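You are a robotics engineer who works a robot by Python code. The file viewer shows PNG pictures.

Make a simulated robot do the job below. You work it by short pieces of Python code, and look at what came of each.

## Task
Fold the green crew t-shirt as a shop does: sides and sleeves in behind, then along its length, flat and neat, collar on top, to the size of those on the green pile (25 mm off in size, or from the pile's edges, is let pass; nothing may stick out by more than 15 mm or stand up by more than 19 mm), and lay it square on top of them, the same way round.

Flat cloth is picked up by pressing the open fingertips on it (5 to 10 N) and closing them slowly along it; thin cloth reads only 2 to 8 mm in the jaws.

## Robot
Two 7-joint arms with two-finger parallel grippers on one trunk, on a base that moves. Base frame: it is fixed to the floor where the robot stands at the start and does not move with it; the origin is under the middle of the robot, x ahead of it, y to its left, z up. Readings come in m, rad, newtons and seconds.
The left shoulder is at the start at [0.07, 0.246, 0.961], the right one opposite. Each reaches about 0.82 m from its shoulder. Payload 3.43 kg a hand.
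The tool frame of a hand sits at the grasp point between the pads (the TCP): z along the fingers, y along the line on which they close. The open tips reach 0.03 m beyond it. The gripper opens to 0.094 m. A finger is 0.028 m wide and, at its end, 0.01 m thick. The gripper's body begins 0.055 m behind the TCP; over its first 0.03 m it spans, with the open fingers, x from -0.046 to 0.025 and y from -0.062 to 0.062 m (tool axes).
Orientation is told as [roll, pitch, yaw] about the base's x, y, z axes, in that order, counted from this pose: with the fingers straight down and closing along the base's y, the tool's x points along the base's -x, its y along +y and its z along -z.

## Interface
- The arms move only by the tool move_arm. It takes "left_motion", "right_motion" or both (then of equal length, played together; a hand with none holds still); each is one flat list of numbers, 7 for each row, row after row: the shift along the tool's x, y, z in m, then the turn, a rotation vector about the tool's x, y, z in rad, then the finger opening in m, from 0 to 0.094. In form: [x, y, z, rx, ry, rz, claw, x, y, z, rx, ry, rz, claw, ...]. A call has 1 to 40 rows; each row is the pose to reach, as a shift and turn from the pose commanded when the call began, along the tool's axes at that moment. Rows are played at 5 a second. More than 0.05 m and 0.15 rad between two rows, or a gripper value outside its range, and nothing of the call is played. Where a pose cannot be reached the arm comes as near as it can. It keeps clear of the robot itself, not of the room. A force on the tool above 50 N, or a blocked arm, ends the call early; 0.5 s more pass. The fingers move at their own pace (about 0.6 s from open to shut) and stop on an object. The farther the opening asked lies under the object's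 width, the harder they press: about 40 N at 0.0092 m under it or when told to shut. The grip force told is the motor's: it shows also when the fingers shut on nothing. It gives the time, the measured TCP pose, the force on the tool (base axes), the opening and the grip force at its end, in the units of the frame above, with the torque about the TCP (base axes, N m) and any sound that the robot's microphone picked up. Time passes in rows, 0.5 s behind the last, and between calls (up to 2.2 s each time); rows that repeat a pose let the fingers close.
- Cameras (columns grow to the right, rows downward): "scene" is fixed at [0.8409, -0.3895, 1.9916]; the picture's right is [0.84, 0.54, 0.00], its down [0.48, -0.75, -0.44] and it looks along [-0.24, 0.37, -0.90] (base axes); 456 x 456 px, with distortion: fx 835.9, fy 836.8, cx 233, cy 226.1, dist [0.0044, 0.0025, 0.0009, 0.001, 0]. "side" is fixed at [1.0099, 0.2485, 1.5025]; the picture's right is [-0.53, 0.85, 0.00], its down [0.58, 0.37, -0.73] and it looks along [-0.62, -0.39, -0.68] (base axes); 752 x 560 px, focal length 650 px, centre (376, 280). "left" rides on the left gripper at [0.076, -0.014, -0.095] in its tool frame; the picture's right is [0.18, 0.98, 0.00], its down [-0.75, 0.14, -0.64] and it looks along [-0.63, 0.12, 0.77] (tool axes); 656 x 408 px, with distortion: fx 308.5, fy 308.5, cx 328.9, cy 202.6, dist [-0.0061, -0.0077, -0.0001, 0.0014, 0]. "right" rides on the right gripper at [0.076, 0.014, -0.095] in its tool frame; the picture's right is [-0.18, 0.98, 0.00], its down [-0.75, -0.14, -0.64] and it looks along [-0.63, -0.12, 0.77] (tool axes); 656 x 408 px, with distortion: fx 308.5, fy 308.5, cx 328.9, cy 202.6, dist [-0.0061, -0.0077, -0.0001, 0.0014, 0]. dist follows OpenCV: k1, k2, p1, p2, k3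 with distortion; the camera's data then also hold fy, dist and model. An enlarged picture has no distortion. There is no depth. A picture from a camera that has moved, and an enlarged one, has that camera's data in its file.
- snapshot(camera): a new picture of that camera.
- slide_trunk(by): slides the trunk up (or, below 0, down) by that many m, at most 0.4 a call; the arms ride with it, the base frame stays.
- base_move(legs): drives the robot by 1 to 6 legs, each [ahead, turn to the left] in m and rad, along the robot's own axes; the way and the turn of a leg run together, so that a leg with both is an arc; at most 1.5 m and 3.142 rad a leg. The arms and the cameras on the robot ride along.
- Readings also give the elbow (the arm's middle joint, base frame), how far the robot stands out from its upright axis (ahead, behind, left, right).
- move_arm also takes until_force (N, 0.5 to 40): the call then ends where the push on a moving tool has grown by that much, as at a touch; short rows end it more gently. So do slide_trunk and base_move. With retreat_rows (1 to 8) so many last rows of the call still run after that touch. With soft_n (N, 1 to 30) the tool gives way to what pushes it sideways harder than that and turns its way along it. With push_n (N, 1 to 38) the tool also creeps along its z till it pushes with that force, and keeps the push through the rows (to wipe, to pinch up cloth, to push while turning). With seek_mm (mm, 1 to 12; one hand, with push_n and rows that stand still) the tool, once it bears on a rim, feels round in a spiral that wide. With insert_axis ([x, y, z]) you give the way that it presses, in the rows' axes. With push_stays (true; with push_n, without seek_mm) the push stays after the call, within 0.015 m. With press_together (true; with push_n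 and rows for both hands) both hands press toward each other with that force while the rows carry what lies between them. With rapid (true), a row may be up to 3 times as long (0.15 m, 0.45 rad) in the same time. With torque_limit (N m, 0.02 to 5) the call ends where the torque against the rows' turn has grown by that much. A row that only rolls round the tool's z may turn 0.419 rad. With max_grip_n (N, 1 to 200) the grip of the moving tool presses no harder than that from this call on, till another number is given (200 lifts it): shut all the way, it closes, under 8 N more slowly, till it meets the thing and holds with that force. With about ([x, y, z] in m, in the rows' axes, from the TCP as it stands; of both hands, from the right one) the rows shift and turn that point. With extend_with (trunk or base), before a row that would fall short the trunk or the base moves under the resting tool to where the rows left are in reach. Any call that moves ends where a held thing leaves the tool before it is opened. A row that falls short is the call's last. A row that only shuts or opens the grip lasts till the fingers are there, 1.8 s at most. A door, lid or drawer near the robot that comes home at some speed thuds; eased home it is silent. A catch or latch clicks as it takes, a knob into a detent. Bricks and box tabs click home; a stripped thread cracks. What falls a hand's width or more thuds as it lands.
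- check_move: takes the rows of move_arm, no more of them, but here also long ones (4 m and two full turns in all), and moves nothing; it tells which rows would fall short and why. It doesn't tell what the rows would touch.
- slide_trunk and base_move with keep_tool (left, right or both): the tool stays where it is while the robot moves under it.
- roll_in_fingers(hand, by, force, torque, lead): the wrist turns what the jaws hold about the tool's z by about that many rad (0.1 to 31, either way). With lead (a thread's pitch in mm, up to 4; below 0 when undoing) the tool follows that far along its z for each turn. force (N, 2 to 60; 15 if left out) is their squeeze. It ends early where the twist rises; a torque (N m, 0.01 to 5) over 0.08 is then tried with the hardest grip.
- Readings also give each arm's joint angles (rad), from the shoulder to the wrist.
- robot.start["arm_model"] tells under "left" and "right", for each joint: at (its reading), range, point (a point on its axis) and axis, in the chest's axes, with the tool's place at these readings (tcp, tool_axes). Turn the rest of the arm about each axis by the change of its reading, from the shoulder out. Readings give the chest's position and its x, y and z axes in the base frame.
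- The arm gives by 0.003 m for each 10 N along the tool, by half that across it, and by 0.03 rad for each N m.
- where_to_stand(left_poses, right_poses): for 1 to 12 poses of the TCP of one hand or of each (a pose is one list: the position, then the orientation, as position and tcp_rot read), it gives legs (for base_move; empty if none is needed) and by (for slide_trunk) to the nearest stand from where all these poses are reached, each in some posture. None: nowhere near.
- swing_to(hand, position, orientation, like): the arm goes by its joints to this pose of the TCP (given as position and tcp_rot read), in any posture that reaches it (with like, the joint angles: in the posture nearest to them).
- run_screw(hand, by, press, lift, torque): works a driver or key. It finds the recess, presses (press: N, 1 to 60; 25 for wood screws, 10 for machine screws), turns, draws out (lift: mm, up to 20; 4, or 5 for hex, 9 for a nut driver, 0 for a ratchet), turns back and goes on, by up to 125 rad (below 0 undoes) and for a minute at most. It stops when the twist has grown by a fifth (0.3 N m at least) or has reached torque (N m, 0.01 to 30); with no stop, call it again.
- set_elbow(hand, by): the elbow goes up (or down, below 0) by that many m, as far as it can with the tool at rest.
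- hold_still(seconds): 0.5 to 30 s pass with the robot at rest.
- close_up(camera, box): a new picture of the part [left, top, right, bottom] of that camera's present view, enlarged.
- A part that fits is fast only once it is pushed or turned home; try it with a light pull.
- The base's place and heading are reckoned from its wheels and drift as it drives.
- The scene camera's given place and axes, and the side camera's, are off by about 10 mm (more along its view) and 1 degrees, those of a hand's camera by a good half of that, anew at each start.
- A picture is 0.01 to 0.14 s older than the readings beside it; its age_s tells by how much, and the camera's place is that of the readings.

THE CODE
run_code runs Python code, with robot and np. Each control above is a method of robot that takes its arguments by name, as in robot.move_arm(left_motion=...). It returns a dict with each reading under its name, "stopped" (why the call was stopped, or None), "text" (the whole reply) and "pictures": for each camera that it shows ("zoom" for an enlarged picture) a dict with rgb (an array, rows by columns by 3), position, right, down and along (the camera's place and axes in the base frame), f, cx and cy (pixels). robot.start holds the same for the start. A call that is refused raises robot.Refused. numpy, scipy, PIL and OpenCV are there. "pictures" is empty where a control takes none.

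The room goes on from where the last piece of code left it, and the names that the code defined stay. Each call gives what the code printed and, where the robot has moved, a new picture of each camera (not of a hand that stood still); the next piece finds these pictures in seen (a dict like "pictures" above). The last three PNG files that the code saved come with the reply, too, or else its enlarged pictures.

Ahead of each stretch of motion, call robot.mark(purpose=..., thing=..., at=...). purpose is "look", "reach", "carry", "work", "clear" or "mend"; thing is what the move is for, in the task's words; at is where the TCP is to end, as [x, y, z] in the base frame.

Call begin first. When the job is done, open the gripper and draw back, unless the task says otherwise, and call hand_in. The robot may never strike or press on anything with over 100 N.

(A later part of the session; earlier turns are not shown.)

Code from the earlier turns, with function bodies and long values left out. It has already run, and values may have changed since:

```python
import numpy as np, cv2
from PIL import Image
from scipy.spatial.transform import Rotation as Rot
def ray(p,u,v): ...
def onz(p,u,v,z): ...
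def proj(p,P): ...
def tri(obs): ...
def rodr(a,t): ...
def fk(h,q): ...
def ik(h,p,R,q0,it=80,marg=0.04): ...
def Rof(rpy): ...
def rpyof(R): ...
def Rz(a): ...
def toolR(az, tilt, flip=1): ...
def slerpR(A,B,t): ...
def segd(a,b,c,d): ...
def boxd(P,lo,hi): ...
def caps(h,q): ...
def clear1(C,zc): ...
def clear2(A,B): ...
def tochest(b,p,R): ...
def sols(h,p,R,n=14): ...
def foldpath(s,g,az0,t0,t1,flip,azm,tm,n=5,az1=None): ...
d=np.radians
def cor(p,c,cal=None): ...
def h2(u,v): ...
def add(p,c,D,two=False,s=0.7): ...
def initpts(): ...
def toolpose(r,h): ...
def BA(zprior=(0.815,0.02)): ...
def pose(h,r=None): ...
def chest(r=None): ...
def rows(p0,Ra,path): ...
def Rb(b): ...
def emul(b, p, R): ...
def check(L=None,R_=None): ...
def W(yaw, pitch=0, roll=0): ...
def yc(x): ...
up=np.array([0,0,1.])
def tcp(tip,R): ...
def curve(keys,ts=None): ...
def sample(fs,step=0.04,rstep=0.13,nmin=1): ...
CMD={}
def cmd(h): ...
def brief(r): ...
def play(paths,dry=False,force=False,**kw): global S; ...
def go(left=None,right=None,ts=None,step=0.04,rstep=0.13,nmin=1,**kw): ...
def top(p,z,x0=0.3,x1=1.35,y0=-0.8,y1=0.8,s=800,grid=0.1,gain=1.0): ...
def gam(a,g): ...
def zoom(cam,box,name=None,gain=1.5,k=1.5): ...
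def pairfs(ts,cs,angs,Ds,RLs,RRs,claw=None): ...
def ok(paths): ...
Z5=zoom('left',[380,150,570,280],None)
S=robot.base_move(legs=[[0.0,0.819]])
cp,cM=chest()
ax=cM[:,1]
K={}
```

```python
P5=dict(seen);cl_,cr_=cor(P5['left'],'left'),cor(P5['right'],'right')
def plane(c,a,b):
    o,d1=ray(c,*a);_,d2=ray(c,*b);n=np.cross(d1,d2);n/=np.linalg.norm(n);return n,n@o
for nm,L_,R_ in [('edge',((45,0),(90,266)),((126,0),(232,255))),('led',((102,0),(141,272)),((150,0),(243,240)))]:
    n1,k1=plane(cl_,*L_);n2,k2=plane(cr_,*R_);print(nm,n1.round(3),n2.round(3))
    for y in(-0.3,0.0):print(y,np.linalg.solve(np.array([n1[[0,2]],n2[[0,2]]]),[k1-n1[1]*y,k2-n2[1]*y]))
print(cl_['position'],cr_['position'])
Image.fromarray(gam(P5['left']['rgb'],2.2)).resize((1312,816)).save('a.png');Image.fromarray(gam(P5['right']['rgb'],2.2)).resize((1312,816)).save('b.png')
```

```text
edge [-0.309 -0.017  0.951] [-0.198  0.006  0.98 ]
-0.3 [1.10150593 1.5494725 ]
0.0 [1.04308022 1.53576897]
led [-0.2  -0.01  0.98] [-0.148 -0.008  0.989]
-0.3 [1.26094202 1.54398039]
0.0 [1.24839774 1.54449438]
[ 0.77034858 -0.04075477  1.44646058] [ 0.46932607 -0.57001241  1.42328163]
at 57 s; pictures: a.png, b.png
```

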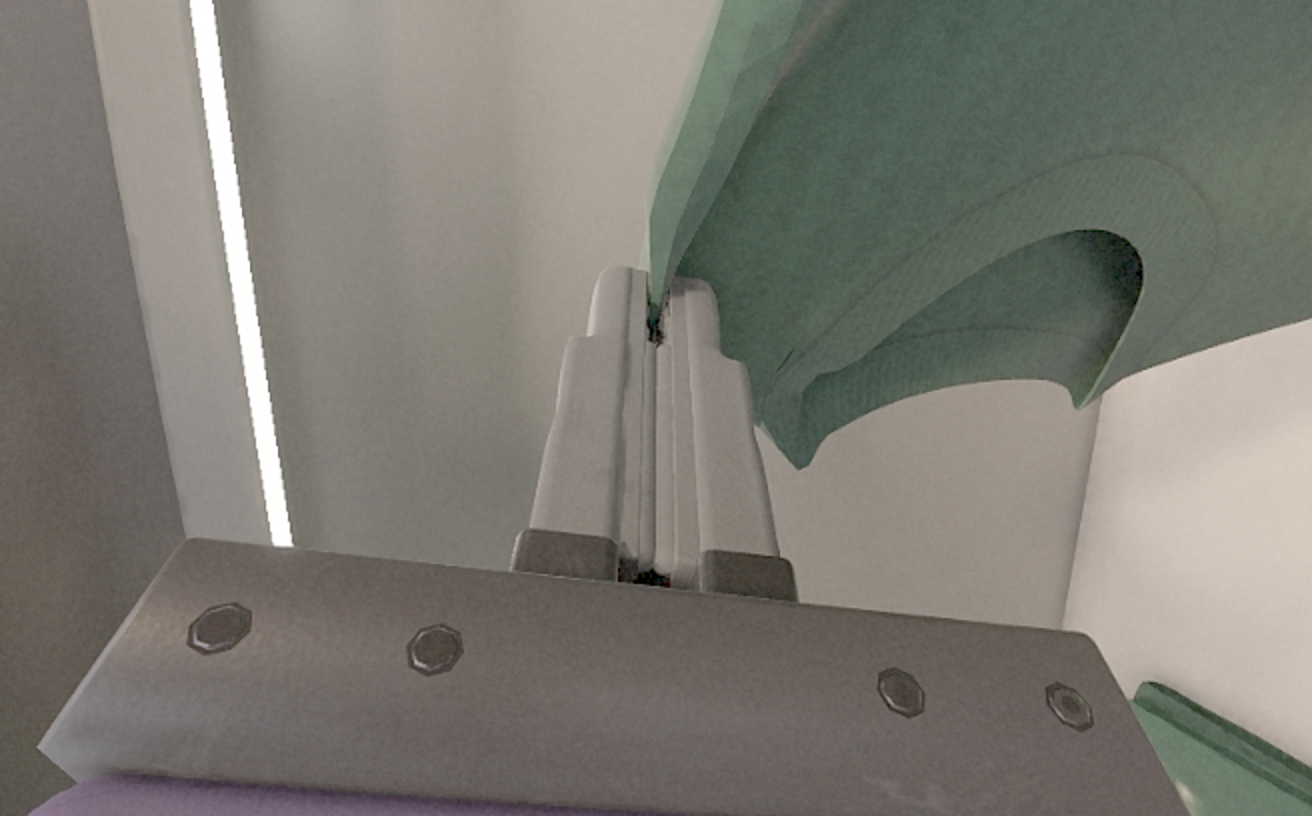

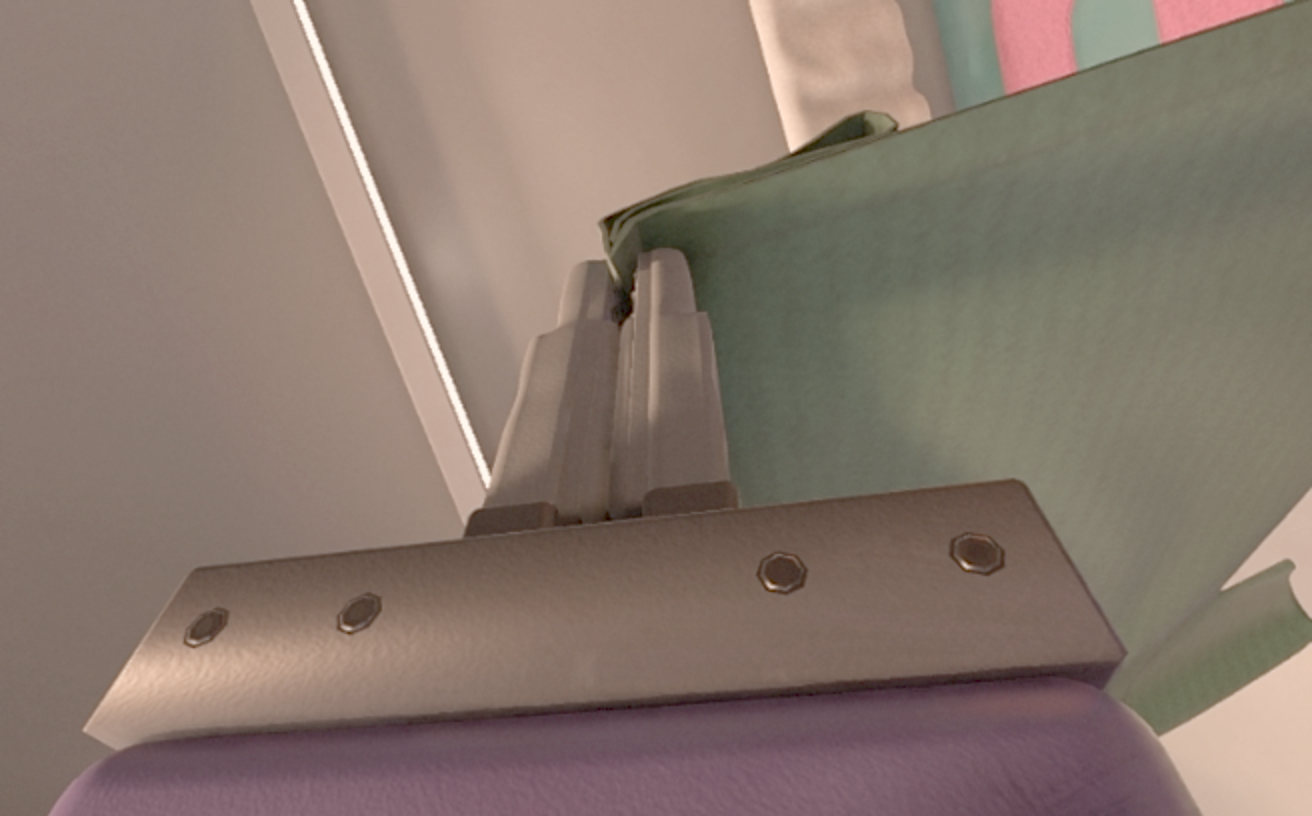

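```python
robot.mark(purpose="work",thing="green crew t-shirt",at=[0.79,0.25,1.41])
S=robot.base_move(legs=[[0.0,0.489]]); CMD.clear(); brief(S)
```

```text
t 59.3 stopped None
left [0.7882, 0.2453, 1.4059] [-70.    0.   89.3] F [-0.1, -1.1, -3.1] open 0.0032 40.3 elb [0.434, 0.453, 1.272] q [2.644, 1.417, 1.358, 2.159, 0.895, 1.534, -1.243]
right [0.7802, -0.3664, 1.4093] [-70.3  -0.2  89. ] F [0.6, 1.4, -2.1] open 0.0046 7.4 elb [0.431, -0.594, 1.298] q [2.649, 1.312, 1.351, 2.173, -1.363, -1.543, -0.215]
base [0.3156, -0.0749, -0.015] chest [0.3153, -0.0729, 1.211] []
at 59 s; pictures: scene, right, left, side
```

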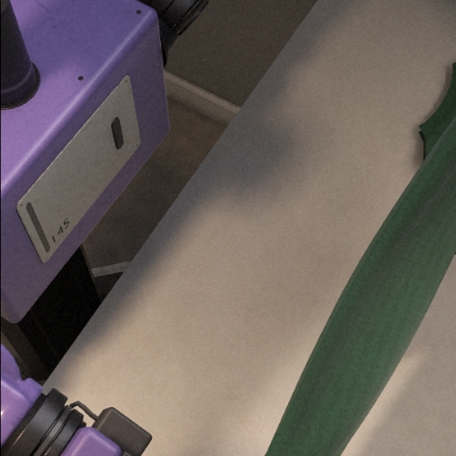

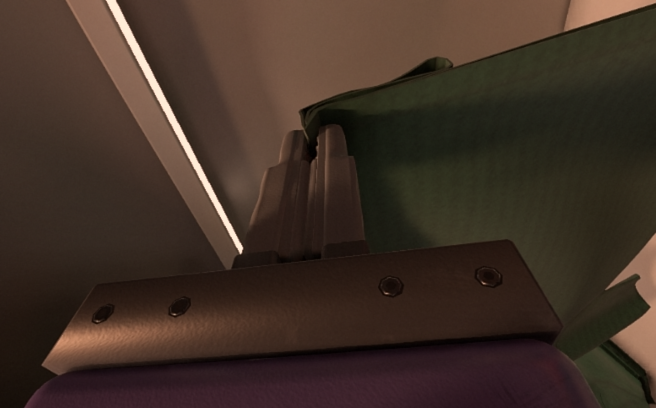

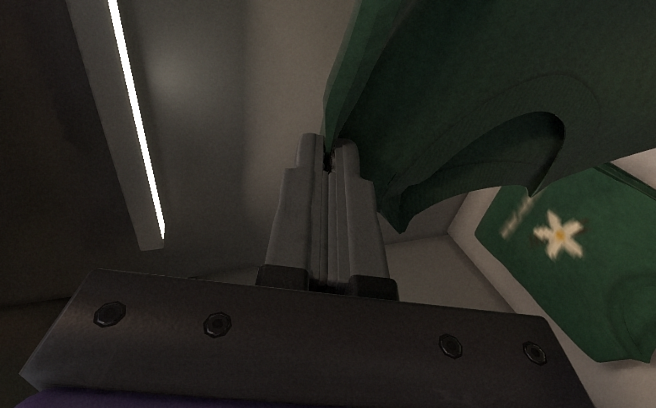

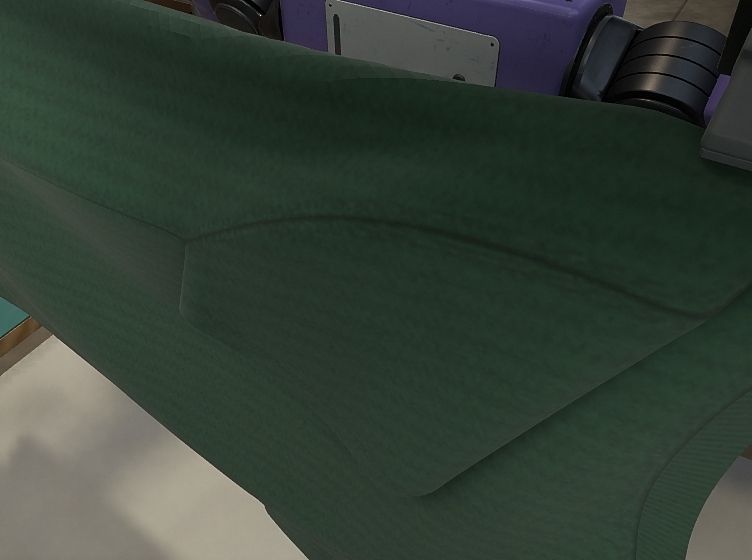

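```python
def Ry(a): return Rot.from_euler('y',a).as_matrix()
YL,YR=0.2515,-0.3675
def lay(keys):
    K={'left':[],'right':[]}
    for x,z,t in keys:
        R=Ry(-d(t))@W(d(90))
        K['left'].append((tcp((x,YL,z),R),R,0));K['right'].append((tcp((x,YR,z),R),R,0))
    return K
keys=[(0.95,1.395,68),(1.045,1.385,64),(1.058,1.372,62),(1.04,1.345,58),(0.90,1.205,36),(0.76,1.065,14)]
robot.mark(purpose="work",thing="green crew t-shirt",at=[0.755,0.25,1.09])
K=lay(keys)
fs={h:curve([(*cmd(h),0)]+K[h],[0,0.16,0.30,0.36,0.43,0.71,1]) for h in K}
T=np.linspace(0,1,35)[1:];T=T-0.35*np.sin(2*np.pi*T)/(2*np.pi)
play({h:[fs[h](t) for t in T] for h in K})
```

```text
34 rows
t 67.5 stopped None
left [0.7533, 0.2509, 1.0946] [-13.7   0.   89.8] F [0.3, -1.4, -0.7] open 0.0032 39.7 elb [0.445, 0.456, 1.241] q [2.379, 1.459, 0.953, 2.211, 1.021, 1.805, -1.391]
right [0.753, -0.3674, 1.0945] [-14.1   0.2  90.2] F [1.1, 0.5, -0.7] open 0.0046 6.3 elb [0.46, -0.595, 1.269] q [2.34, 1.306, 0.969, 2.211, -1.002, -1.7, -0.211]
base [0.3156, -0.0749, -0.015] chest [0.3155, -0.0734, 1.2118] []
at 68 s; pictures: scene, right, left, side
```

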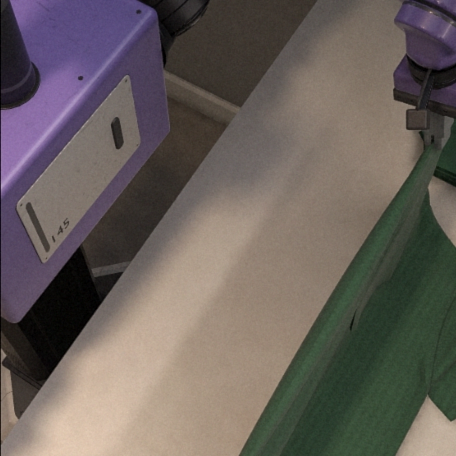

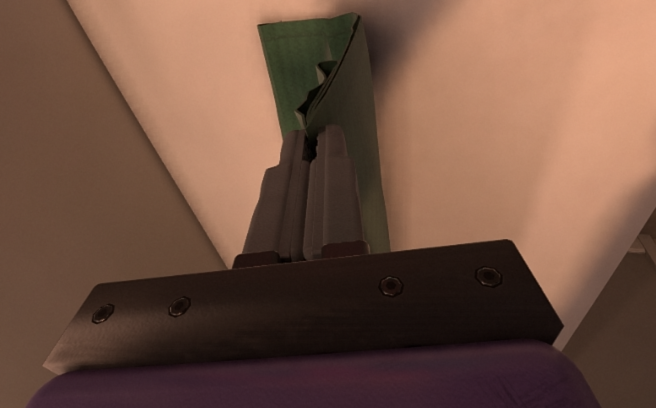

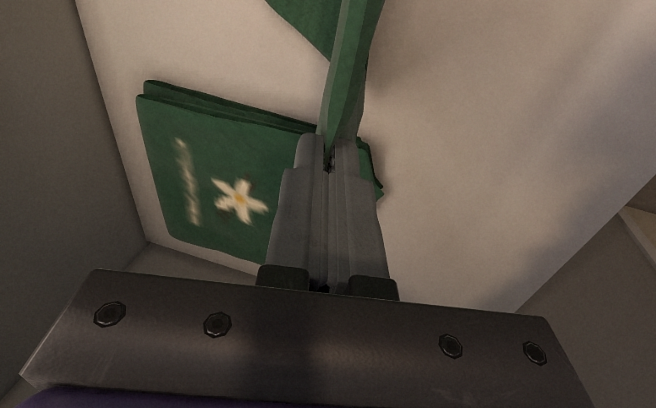

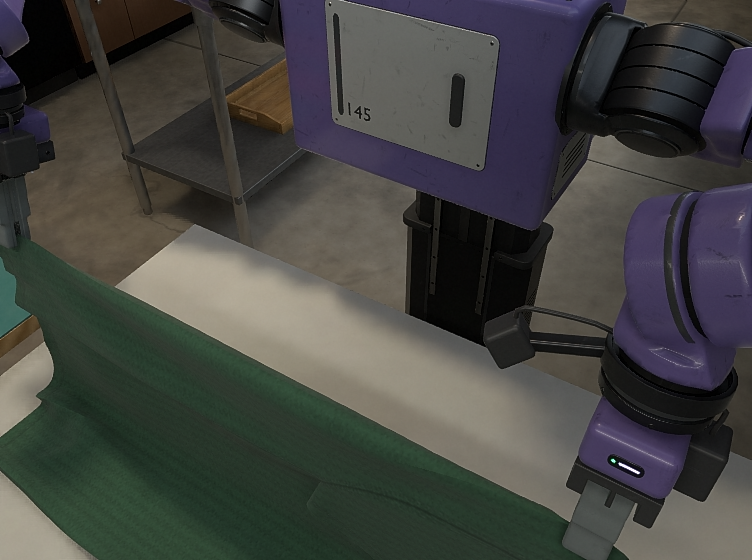

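```python
print('hem corner',onz(cor(seen['right'],'right'),259,25,0.823),onz(cor(seen['side'],'side'),0,468,0.823))
print('armpit, sleeve',onz(cor(seen['scene'],'scene'),428,394,0.823),onz(cor(seen['scene'],'scene'),450,421,0.823))
robot.mark(purpose="work",thing="green crew t-shirt",at=[0.753,0.251,1.095])
S=robot.base_move(legs=[[-0.17,0.0]],keep_tool='both');CMD.clear();brief(S)
keys=[(0.66,0.965,20),(0.57,0.878,32),(0.51,0.842,41),(0.478,0.836,45)]
go(**lay(keys),ts=[0,0.33,0.63,0.86,1],step=0.025,dry=True)
```

```text
hem corner [ 0.8967286  -0.39533684  0.823     ] [ 0.89558043 -0.34916231  0.823     ]
armpit, sleeve [0.90971217 0.02355396 0.823     ] [0.95266807 0.00488593 0.823     ]
t 71.6 stopped None
left [0.7582, 0.2505, 1.0944] [-13.7   0.   89.9] F [-0.9, -1.5, -1.3] open 0.0032 40.3 elb [0.405, 0.385, 1.294] q [2.08, 0.916, 1.052, 1.489, 1.314, 1.534, -1.506]
right [0.758, -0.3681, 1.0933] [-14.1   0.2  90.3] F [0.1, 0.5, -1.4] open 0.0046 5.8 elb [0.4109, -0.517, 1.299] q [2.056, 0.824, 1.072, 1.48, -0.93, -1.51, -0.567]
base [0.1497, -0.0698, -0.017] chest [0.1504, -0.072, 1.2108] []
17 rows: right hand would fall short: row 16, 17 (row 16: joint 4, 5 at its end (1 is at the shoulder); short by 0.011 m and 0.017 rad; the last pose is in reach with the trunk moved by -0.45 m; with extend_with the robot looks for a place from which the rows are in reach)
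at 72 s; pictures: scene, right, left, side
```

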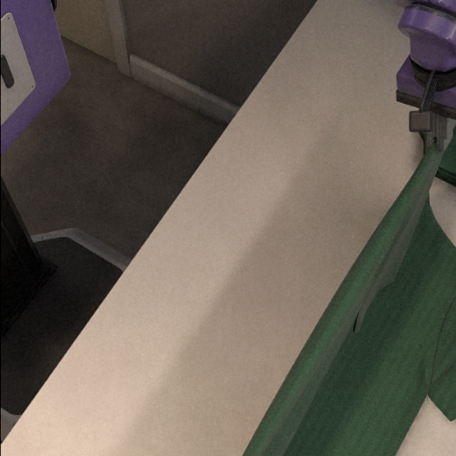

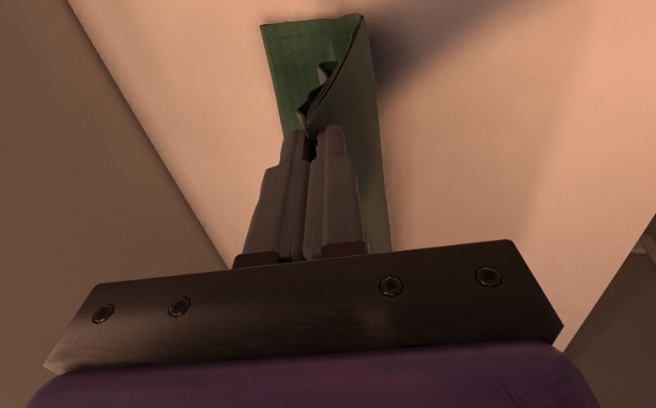

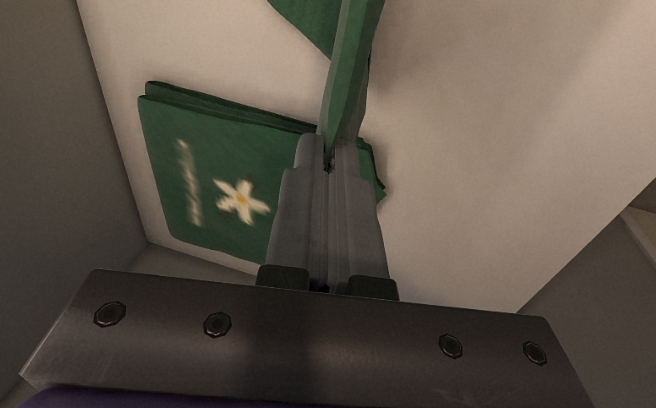

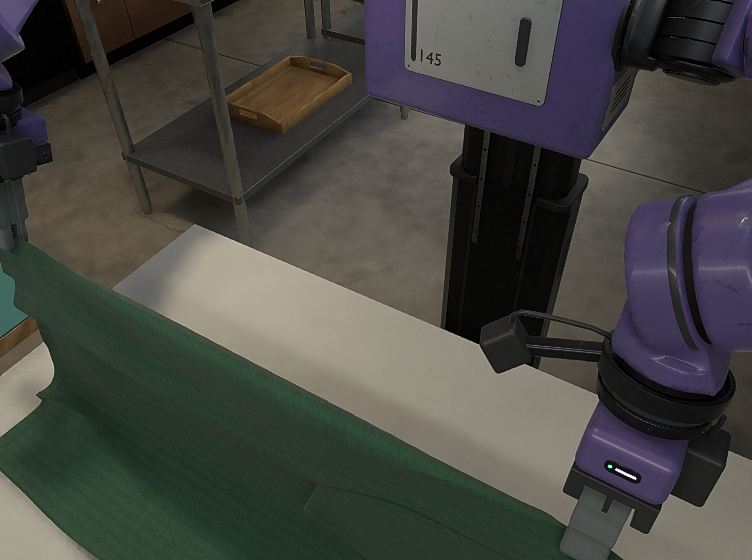

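```python
for tl in (40,35,30):
    keys=[(0.67,0.972,17),(0.58,0.885,tl-12),(0.525,0.843,tl-4),(0.494,0.834,tl)]
    K=lay(keys);fs={h:curve([(*cmd(h),0)]+K[h],[0,0.33,0.63,0.86,1]) for h in K};pa=sample(fs,0.022)
    g,t=ok(pa);print(tl,t)
    if g:
        robot.mark(purpose="work",thing="green crew t-shirt",at=pa['left'][-1][0].tolist())
        play(pa);break
```

```text
40 every row is in reach
18 rows
t 77.0 stopped None
left [0.4745, 0.2518, 0.8573] [-39.9   0.2  89.8] F [0.8, -0.7, -0.7] open 0.0032 39.9 elb [0.138, 0.449, 1.171] q [1.726, 1.951, 0.48, 2.494, -0.269, 0.855, -0.517]
right [0.4745, -0.3678, 0.8569] [-39.9   0.   90.2] F [1.6, -0.7, -1.5] open 0.0043 5.7 elb [0.097, -0.561, 1.103] q [2.136, 2.154, 0.113, 2.508, -2.861, -1.002, -0.335]
base [0.1498, -0.0698, -0.017] chest [0.1498, -0.0722, 1.2117] []
at 77 s; pictures: scene, right, left, side
```

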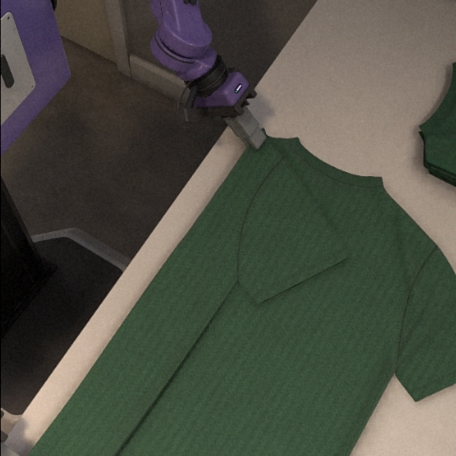

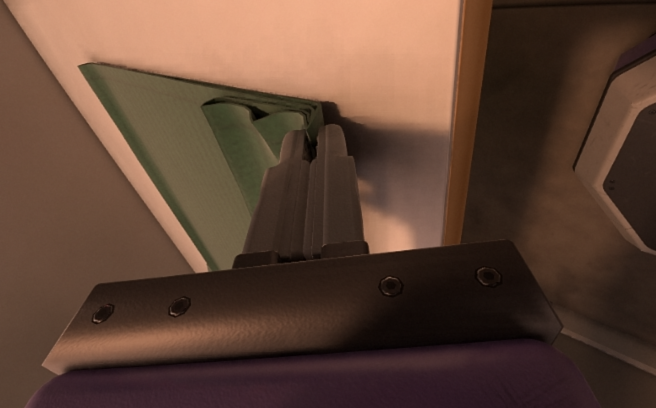

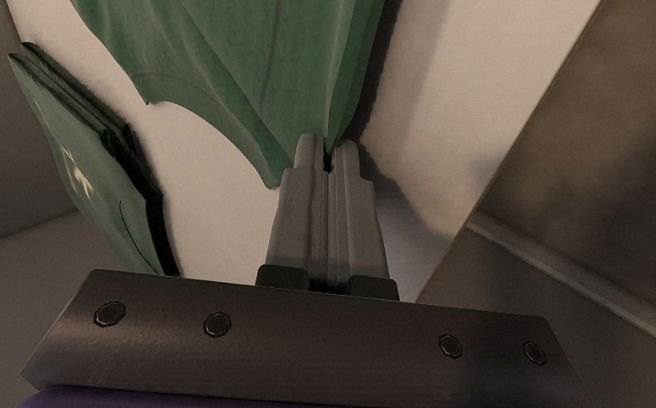

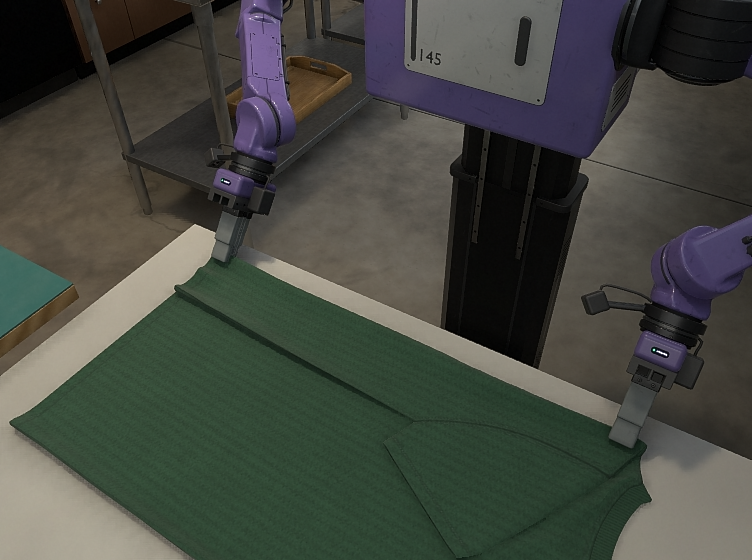

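```python
robot.mark(purpose="clear",thing="green crew t-shirt",at=[0.56,0.25,0.97])
pa={}
for h,y in(('left',YL),('right',YR)):
    L=[]
    for x,z,t,c in [(0.494,0.836,39.5,0.010),(0.4935,0.838,39,0.018),(0.493,0.840,38,0.022),(0.491,0.847,35,0.024),(0.488,0.86,29,0.026),(0.492,0.878,22,0.03),(0.505,0.90,15,0.035),(0.53,0.925,8,0.04),(0.555,0.94,2,0.04)]:
        R=Ry(-d(t))@W(d(90));L.append((tcp((x,y,z),R),R,c))
    pa[h]=L
play(pa)
```

```text
9 rows: left hand would fall short: row 4, 5, 6, 7, 8 (row 4: joint 4 at its end (1 is at the shoulder); short by 0.01 m and 0.052 rad; another posture of the arm reaches the last pose; with extend_with the robot looks for a place from which the rows are in reach)
right hand would fall short: row 2, 3, 4, 5, 6, 7, 8, 9 (row 2: joint 4, 5 at its end (1 is at the shoulder); short by 0.005 m and 0.017 rad; another posture of the arm reaches the last pose; with extend_with the robot looks for a place from which the rows are in reach)
at 77 s; pictures: scene, side
```

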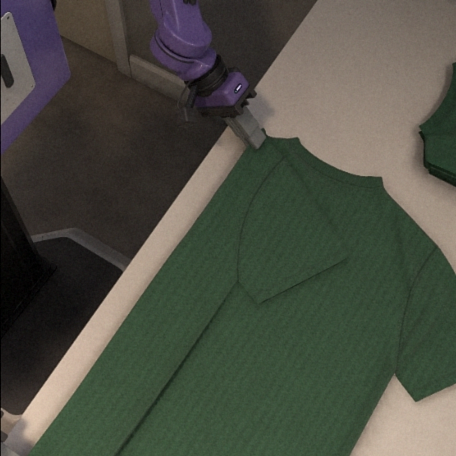

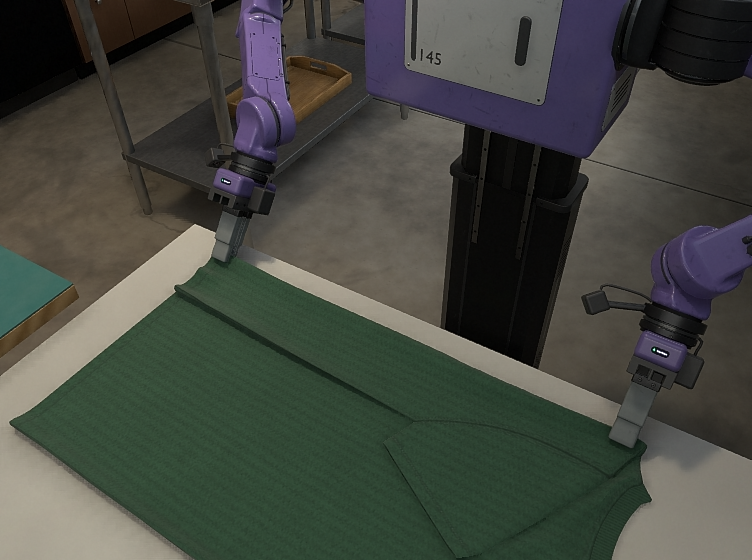

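```python
pa={}
for h,y,s in(('left',YL,1),('right',YR,-1)):
    L=[]
    for x,dy,z,t,c in [(0.494,0.002,0.835,40,0.010),(0.494,0.005,0.837,40,0.018),(0.494,0.010,0.839,40,0.022),(0.494,0.022,0.843,39,0.024),(0.495,0.042,0.851,36,0.026),(0.50,0.062,0.864,31,0.03),(0.518,0.078,0.882,24,0.035),(0.545,0.085,0.905,17,0.04),(0.58,0.08,0.93,10,0.04),(0.61,0.07,0.95,4,0.04)]:
        R=Ry(-d(t))@W(d(90));L.append((tcp((x,y+s*dy,z),R),R,c))
    pa[h]=L
robot.mark(purpose="clear",thing="green crew t-shirt",at=pa['left'][-1][0].tolist())
play(pa)
```

```text
10 rows: right hand would fall short: row 3, 4 (row 3: joint 4, 5 at its end (1 is at the shoulder); short by 0.006 m and 0.0 rad; another posture of the arm reaches the last pose; with extend_with the robot looks for a place from which the rows are in reach)
at 77 s; pictures: scene, side
```

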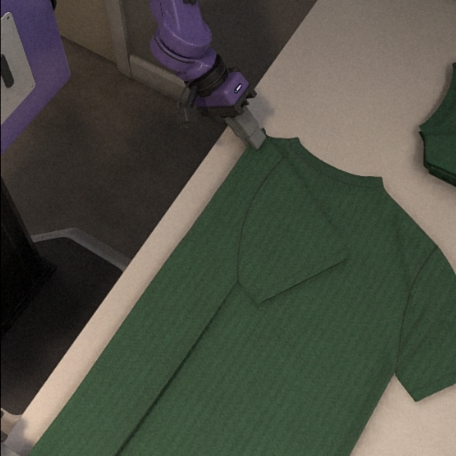

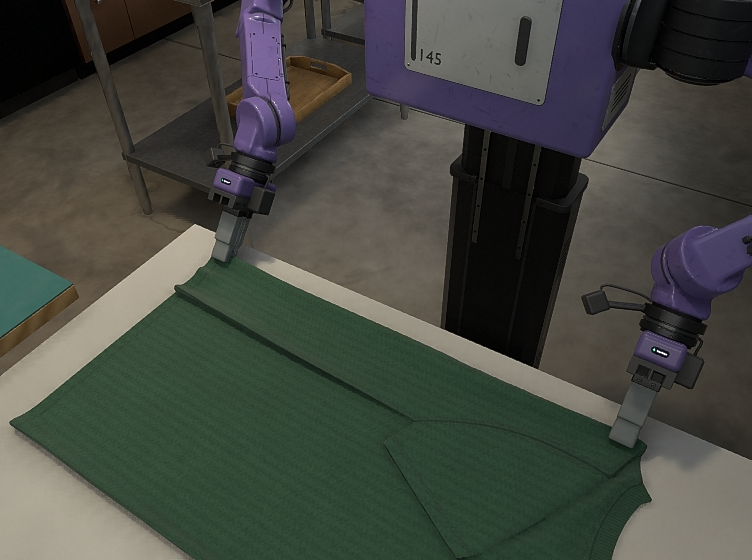

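```python
def Rx(a): return Rot.from_euler('x',a).as_matrix()
pa={}
for h,y,s in(('left',YL,1),('right',YR,-1)):
    L=[]
    for x,dy,z,t,ln,c in [(0.494,0.001,0.835,40,1,0.010),(0.494,0.002,0.837,39,3,0.018),(0.494,0.004,0.840,38,6,0.022),(0.494,0.012,0.845,36,9,0.024),(0.495,0.028,0.854,33,11,0.026),(0.50,0.045,0.868,28,11,0.03),(0.518,0.06,0.886,22,9,0.035),(0.545,0.068,0.908,16,6,0.04),(0.58,0.068,0.93,10,3,0.04),(0.61,0.06,0.95,4,0,0.04)]:
        R=Rx(-s*d(ln))@Ry(-d(t))@W(d(90));L.append((tcp((x,y+s*dy,z),R),R,c))
    pa[h]=L
play(pa)
```

```text
10 rows
t 80.6 stopped None
left [0.609, 0.3118, 0.9782] [-4.   0.1 89.8] F [0.0, -1.2, 0.2] open 0.04 0.1 elb [0.294, 0.456, 1.202] q [1.396, 1.442, 1.632, 1.958, 0.956, 1.696, -1.552]
right [0.6091, -0.427, 0.9795] [-3.9  0.1 89.8] F [0.2, -0.9, -1.1] open 0.0403 0.0 elb [0.31, -0.594, 1.229] q [1.878, 1.318, 1.11, 1.97, -1.133, -1.593, -0.466]
base [0.1498, -0.0698, -0.017] chest [0.1507, -0.0718, 1.2117] []
at 81 s; pictures: scene, right, left, side
```

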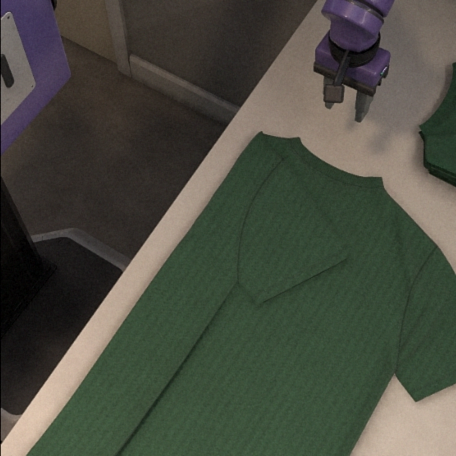

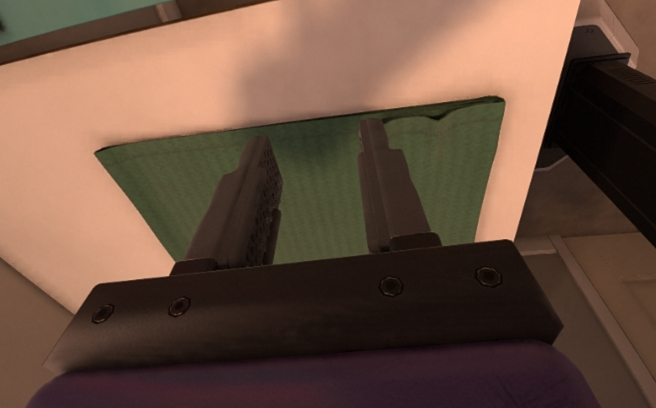

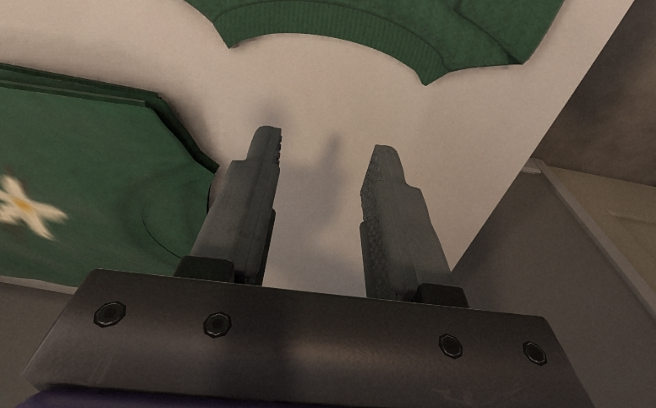

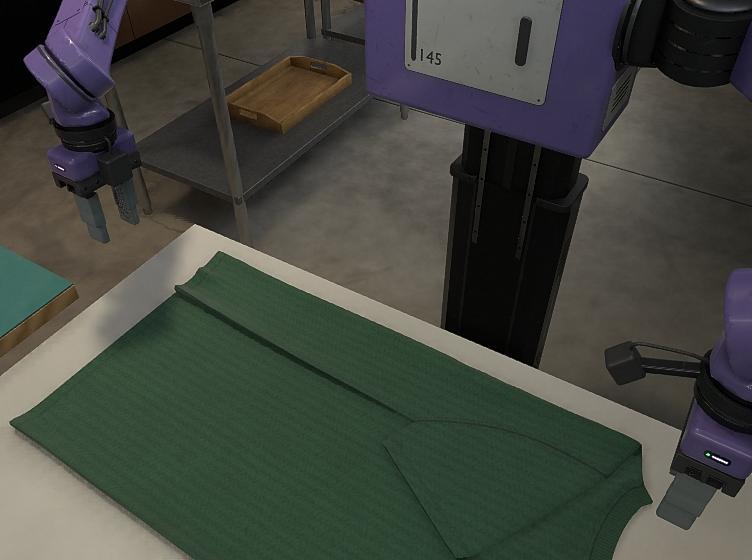

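```python
P6=dict(seen)
kw=dict(x0=0.4,x1=1.08,y0=-0.48,y1=0.42,s=1300,grid=0.05,gain=1.7)
top(cor(P6['scene'],'scene'),0.825,**kw).save('a.png');top(cor(P6['side'],'side'),0.825,**kw).save('b.png')
zoom('right',[330,60,540,190],'c.png',1.8)
print([onz(cor(P6['right'],'right'),*uv,0.825).round(4) for uv in[(94,152),(504,98)]],[onz(cor(P6['left'],'left'),*uv,0.825).round(4) for uv in[(229,48),(426,85),(523,64)]])
print([onz(cor(P6['scene'],'scene'),*uv,0.825).round(4) for uv in[(382,177),(299,137),(262,131),(437,247),(397,374),(416,401)]])
print([onz(cor(P6['side'],'side'),*uv,0.825).round(4) for uv in[(10,423),(220,251),(652,501),(641,445),(195,224)]])
```

```text
[array([ 0.8667, -0.3931,  0.825 ]), array([ 0.4794, -0.39  ,  0.825 ])] [array([0.695 , 0.3012, 0.825 ]), array([0.5434, 0.2995, 0.825 ]), array([0.4812, 0.2717, 0.825 ])]
[array([0.6921, 0.3059, 0.825 ]), array([0.5404, 0.3021, 0.825 ]), array([0.4822, 0.2801, 0.825 ]), array([0.8212, 0.2391, 0.825 ]), array([0.859 , 0.0259, 0.825 ]), array([0.8995, 0.0048, 0.825 ])]
[array([ 0.8507, -0.3918,  0.825 ]), array([ 0.4711, -0.39  ,  0.825 ]), array([0.5448, 0.3039, 0.825 ]), array([0.4801, 0.2741, 0.825 ]), array([ 0.4404, -0.4727,  0.825 ])]
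at 81 s; pictures: a.png, b.png, c.png
```

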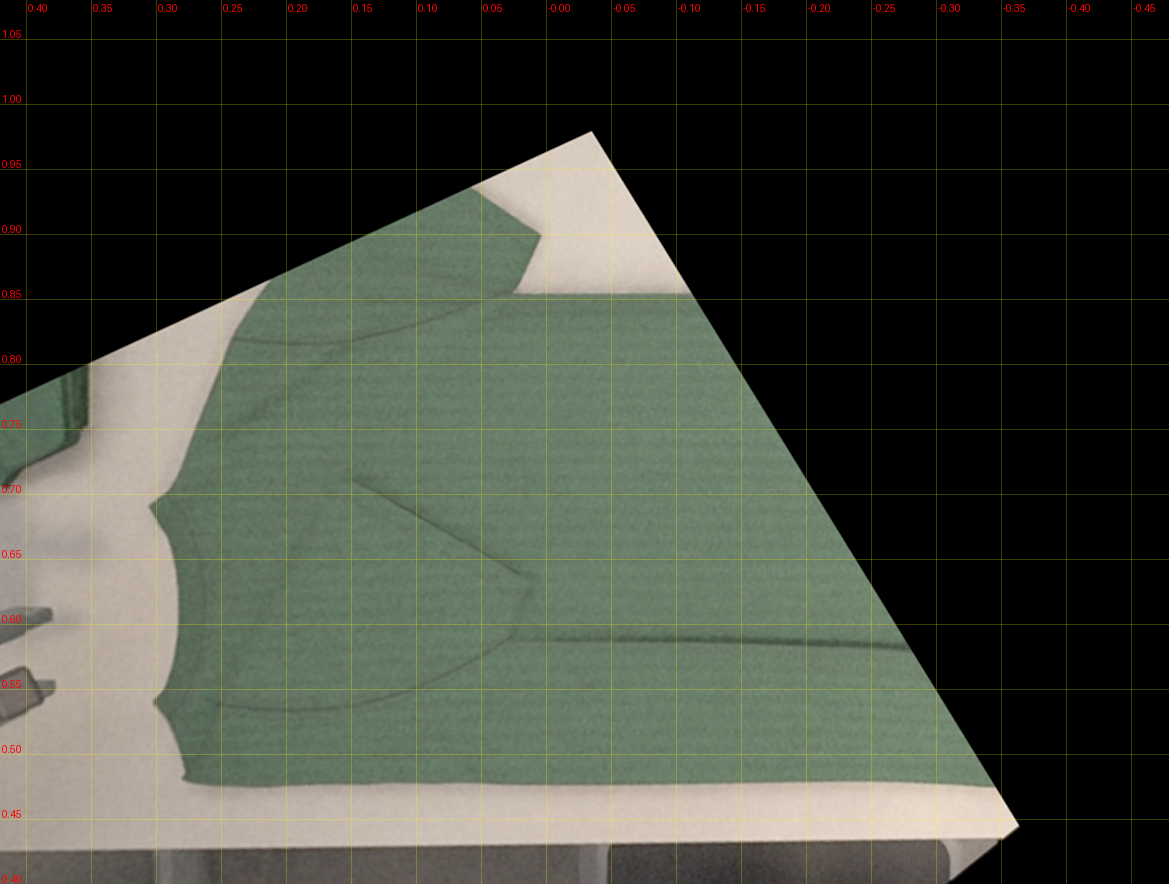

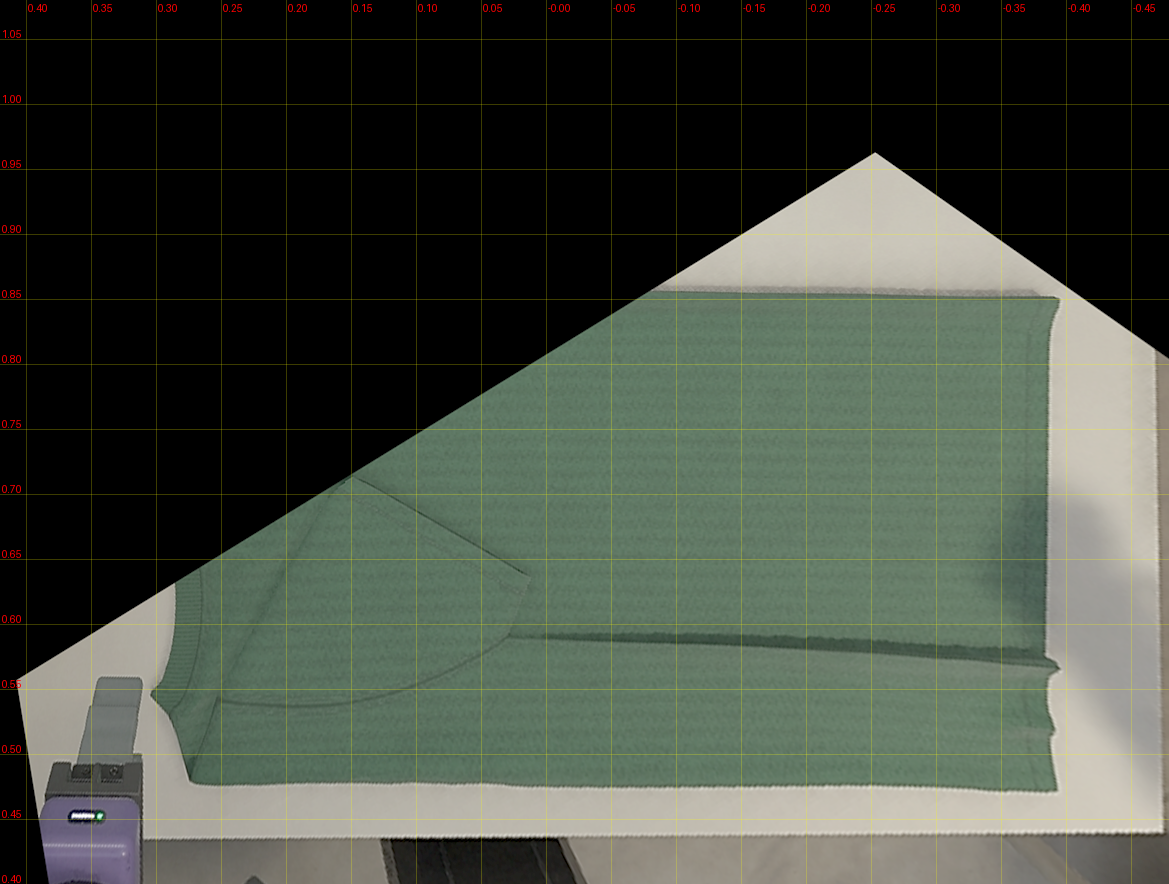

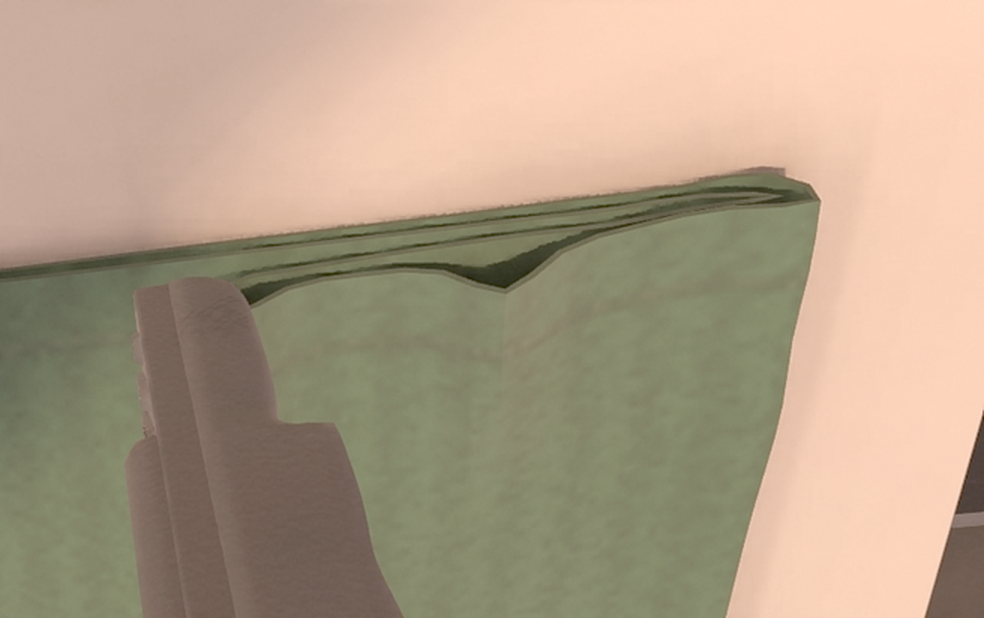

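```python
ZT=0.821
def T180(t): return Ry(-d(t))@W(np.pi)   # t>0: fingers point away from the robot
gS=np.array([0.953,0.113,ZT]);gH=np.array([0.838,-0.352,ZT])
bA=(0.34,-0.073,-0.017,1.211);bB=(0.15,-0.07,-0.017,1.211)
# test the whole fold from the two stands
def chk2(L,R_):
    return robot.check_move(left_motion=rows(*pose('left'),[(*emul(b,tcp(p,R),R),0.04) for b,p,R in L]),right_motion=rows(*pose('right'),[(*emul(b,tcp(p,R),R),0.04) for b,p,R in R_]))['text']
L=[(bA,(0.9,0.2,0.93),W(d(140))),(bA,gS+0.05*up,T180(-6)),(bA,gS,T180(-6)),(bA,(0.87,0.11,0.94),T180(5)),(bA,(0.77,0.11,0.975),T180(20)),(bB,(0.77,0.11,0.975),T180(20)),(bB,(0.65,0.11,0.92),T180(45)),(bB,(0.575,0.11,0.845),T180(60)),(bB,(0.54,0.11,0.86),T180(60)),(bB,(0.56,0.16,0.9),T180(35))]
R_=[(bA,(0.82,-0.39,0.93),W(d(140))),(bA,gH+0.05*up,T180(-10)),(bA,gH,T180(-10)),(bA,(0.80,-0.34,0.87),T180(5)),(bA,(0.76,-0.34,0.885),T180(20)),(bB,(0.76,-0.34,0.885),T180(20)),(bB,(0.71,-0.34,0.865),T180(45)),(bB,(0.68,-0.34,0.842),T180(60)),(bB,(0.64,-0.34,0.86),T180(60)),(bB,(0.62,-0.34,0.9),T180(35))]
t=chk2(L,R_);print(t)
```

```text
left hand would fall short: row 10 (row 10: joint 4 at its end (1 is at the shoulder); short by 0.046 m and 0.279 rad; the last pose is in reach with the trunk moved by -0.3 m; with extend_with the robot looks for a place from which the rows are in reach)
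right hand would fall short: row 8, 9, 10 (row 8: joint 5 at its end (1 is at the shoulder); short by 0.022 m and 0.14 rad; another posture of the arm reaches the last pose; with extend_with the robot looks for a place from which the rows are in reach)
at 81 s; pictures: scene, side
```

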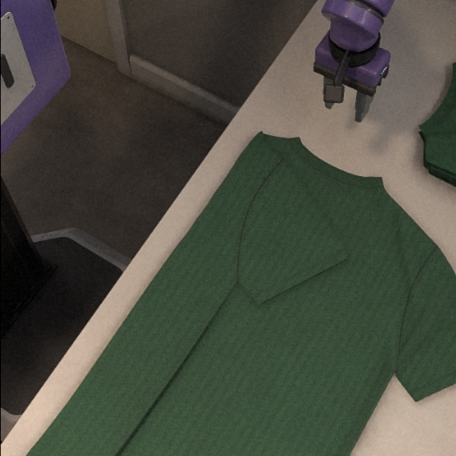

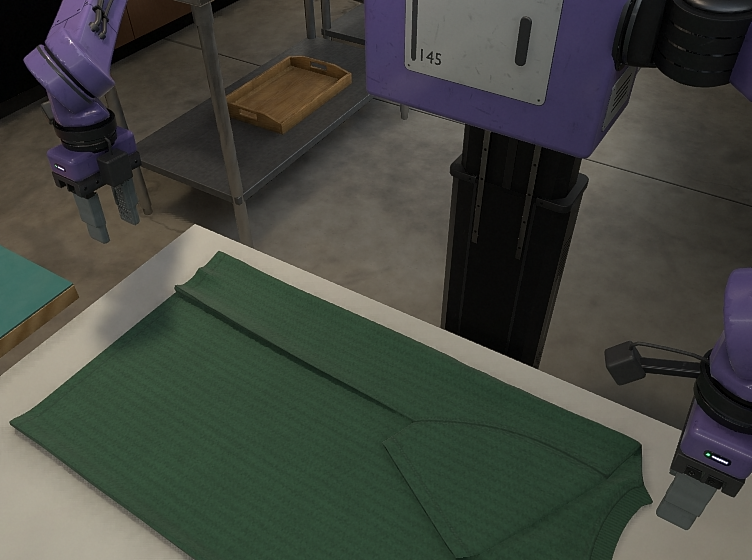

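```python
for bx,tl,ln in [(0.10,60,0),(0.10,55,0),(0.15,52,0),(0.12,60,10),(0.12,60,-10)]:
    bB=(bx,-0.07,-0.017,1.211)
    E=Rz(d(ln))@T180(tl)
    L=[(bA,(0.9,0.2,0.93),W(d(140))),(bA,gS+0.05*up,T180(-6)),(bA,gS,T180(-6)),(bA,(0.87,0.11,0.94),T180(5)),(bA,(0.77,0.11,0.975),T180(20)),(bB,(0.77,0.11,0.975),T180(20)),(bB,(0.65,0.11,0.92),T180(45)),(bB,(0.575,0.11,0.845),T180(60)),(bB,(0.54,0.11,0.86),T180(60)),(bB,(0.56,0.16,0.9),T180(35))]
    R_=[(bA,(0.82,-0.39,0.93),W(d(140))),(bA,gH+0.05*up,T180(-10)),(bA,gH,T180(-10)),(bA,(0.80,-0.34,0.87),T180(5)),(bA,(0.76,-0.34,0.885),T180(20)),(bB,(0.76,-0.34,0.885),T180(20)),(bB,(0.71,-0.34,0.865),T180(45)),(bB,(0.68,-0.34,0.842),E),(bB,(0.64,-0.34,0.86),E),(bB,(0.62,-0.34,0.9),T180(35))]
    print(bx,tl,ln,chk2(L,R_))
```

```text
0.1 60 0 right hand would fall short: row 9 (row 9: the arm would meet the robot's body; short by 0.033 m and 0.0 rad; another posture of the arm reaches the last pose; with extend_with the robot looks for a place from which the rows are in reach)
0.1 55 0 every row is in reach
0.15 52 0 left hand would fall short: row 10 (row 10: joint 4 at its end (1 is at the shoulder); short by 0.046 m and 0.279 rad; the last pose is in reach with the trunk moved by -0.3 m; with extend_with the robot looks for a place from which the rows are in reach)
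0.12 60 10 right hand would fall short: row 9 (row 9: the arm would meet the robot's body; short by 0.037 m and 0.0 rad; another posture of the arm reaches the last pose; with extend_with the robot looks for a place from which the rows are in reach)
0.12 60 -10 every row is in reach
at 81 s; pictures: scene, side
```

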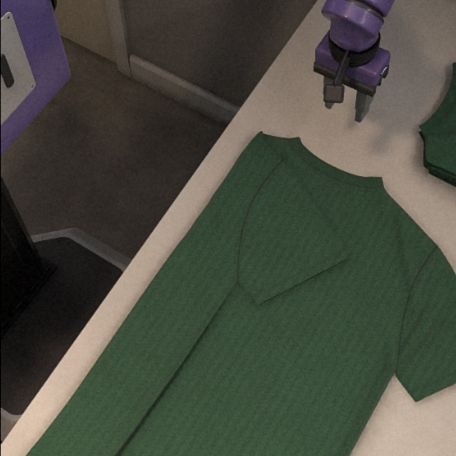

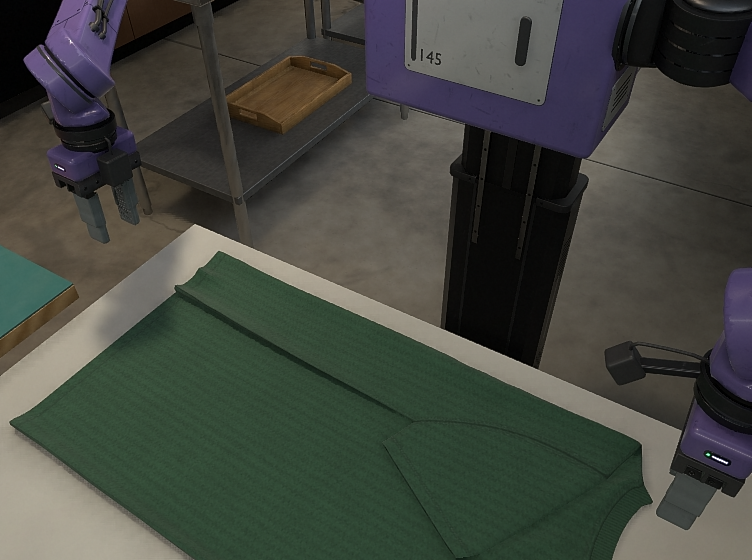

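```python
robot.mark(purpose="reach",thing="sleeve and side of the green t-shirt",at=[0.955,0.113,0.85])
S=robot.base_move(legs=[[0.19,0.0]]);CMD.clear();brief(S)
OP=0.044
RL=T180(-6);RR=T180(-8)
go(left=[(tcp((0.90,0.20,0.925),W(d(140))),W(d(140)),OP),(tcp(gS+0.05*up,RL),RL,OP)],right=[(tcp((0.825,-0.385,0.92),W(d(140))),W(d(140)),OP),(tcp(gH+0.05*up,RR),RR,OP)],ts=[0,0.55,1],rstep=0.135)
P7=dict(seen)
```

```text
t 82.3 stopped None
left [0.7932, 0.3097, 0.9801] [-4.2  0.1 89.8] F [-0.9, -1.4, 0.3] open 0.04 0.1 elb [0.481, 0.453, 1.202] q [1.396, 1.442, 1.632, 1.958, 0.956, 1.696, -1.552]
right [0.7935, -0.4295, 0.9811] [-4.1  0.1 89.9] F [0.3, -0.8, -1.1] open 0.0403 0.1 elb [0.498, -0.597, 1.229] q [1.878, 1.319, 1.11, 1.97, -1.133, -1.593, -0.466]
base [0.3387, -0.0761, -0.014] chest [0.3345, -0.0742, 1.2117] []
13 rows
t 86.2 stopped None
left [0.9581, 0.1131, 0.8997] [-1.0e-01 -6.1e+00  1.8e+02] F [-0.5, -0.3, -0.1] open 0.0429 0.0 elb [0.679, 0.258, 1.138] q [1.288, 0.417, 1.712, 0.946, 0.808, 1.861, -0.058]
right [0.8441, -0.3521, 0.9] [-1.000e-01 -8.300e+00 -1.799e+02] F [-1.3, 0.1, -0.5] open 0.0435 0.0 elb [0.609, -0.529, 1.202] q [1.573, 0.874, 1.222, 1.574, -1.0, -1.595, -2.012]
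base [0.3389, -0.0761, -0.014] chest [0.3382, -0.0742, 1.2112] []
at 86 s; pictures: scene, right, left, side
```

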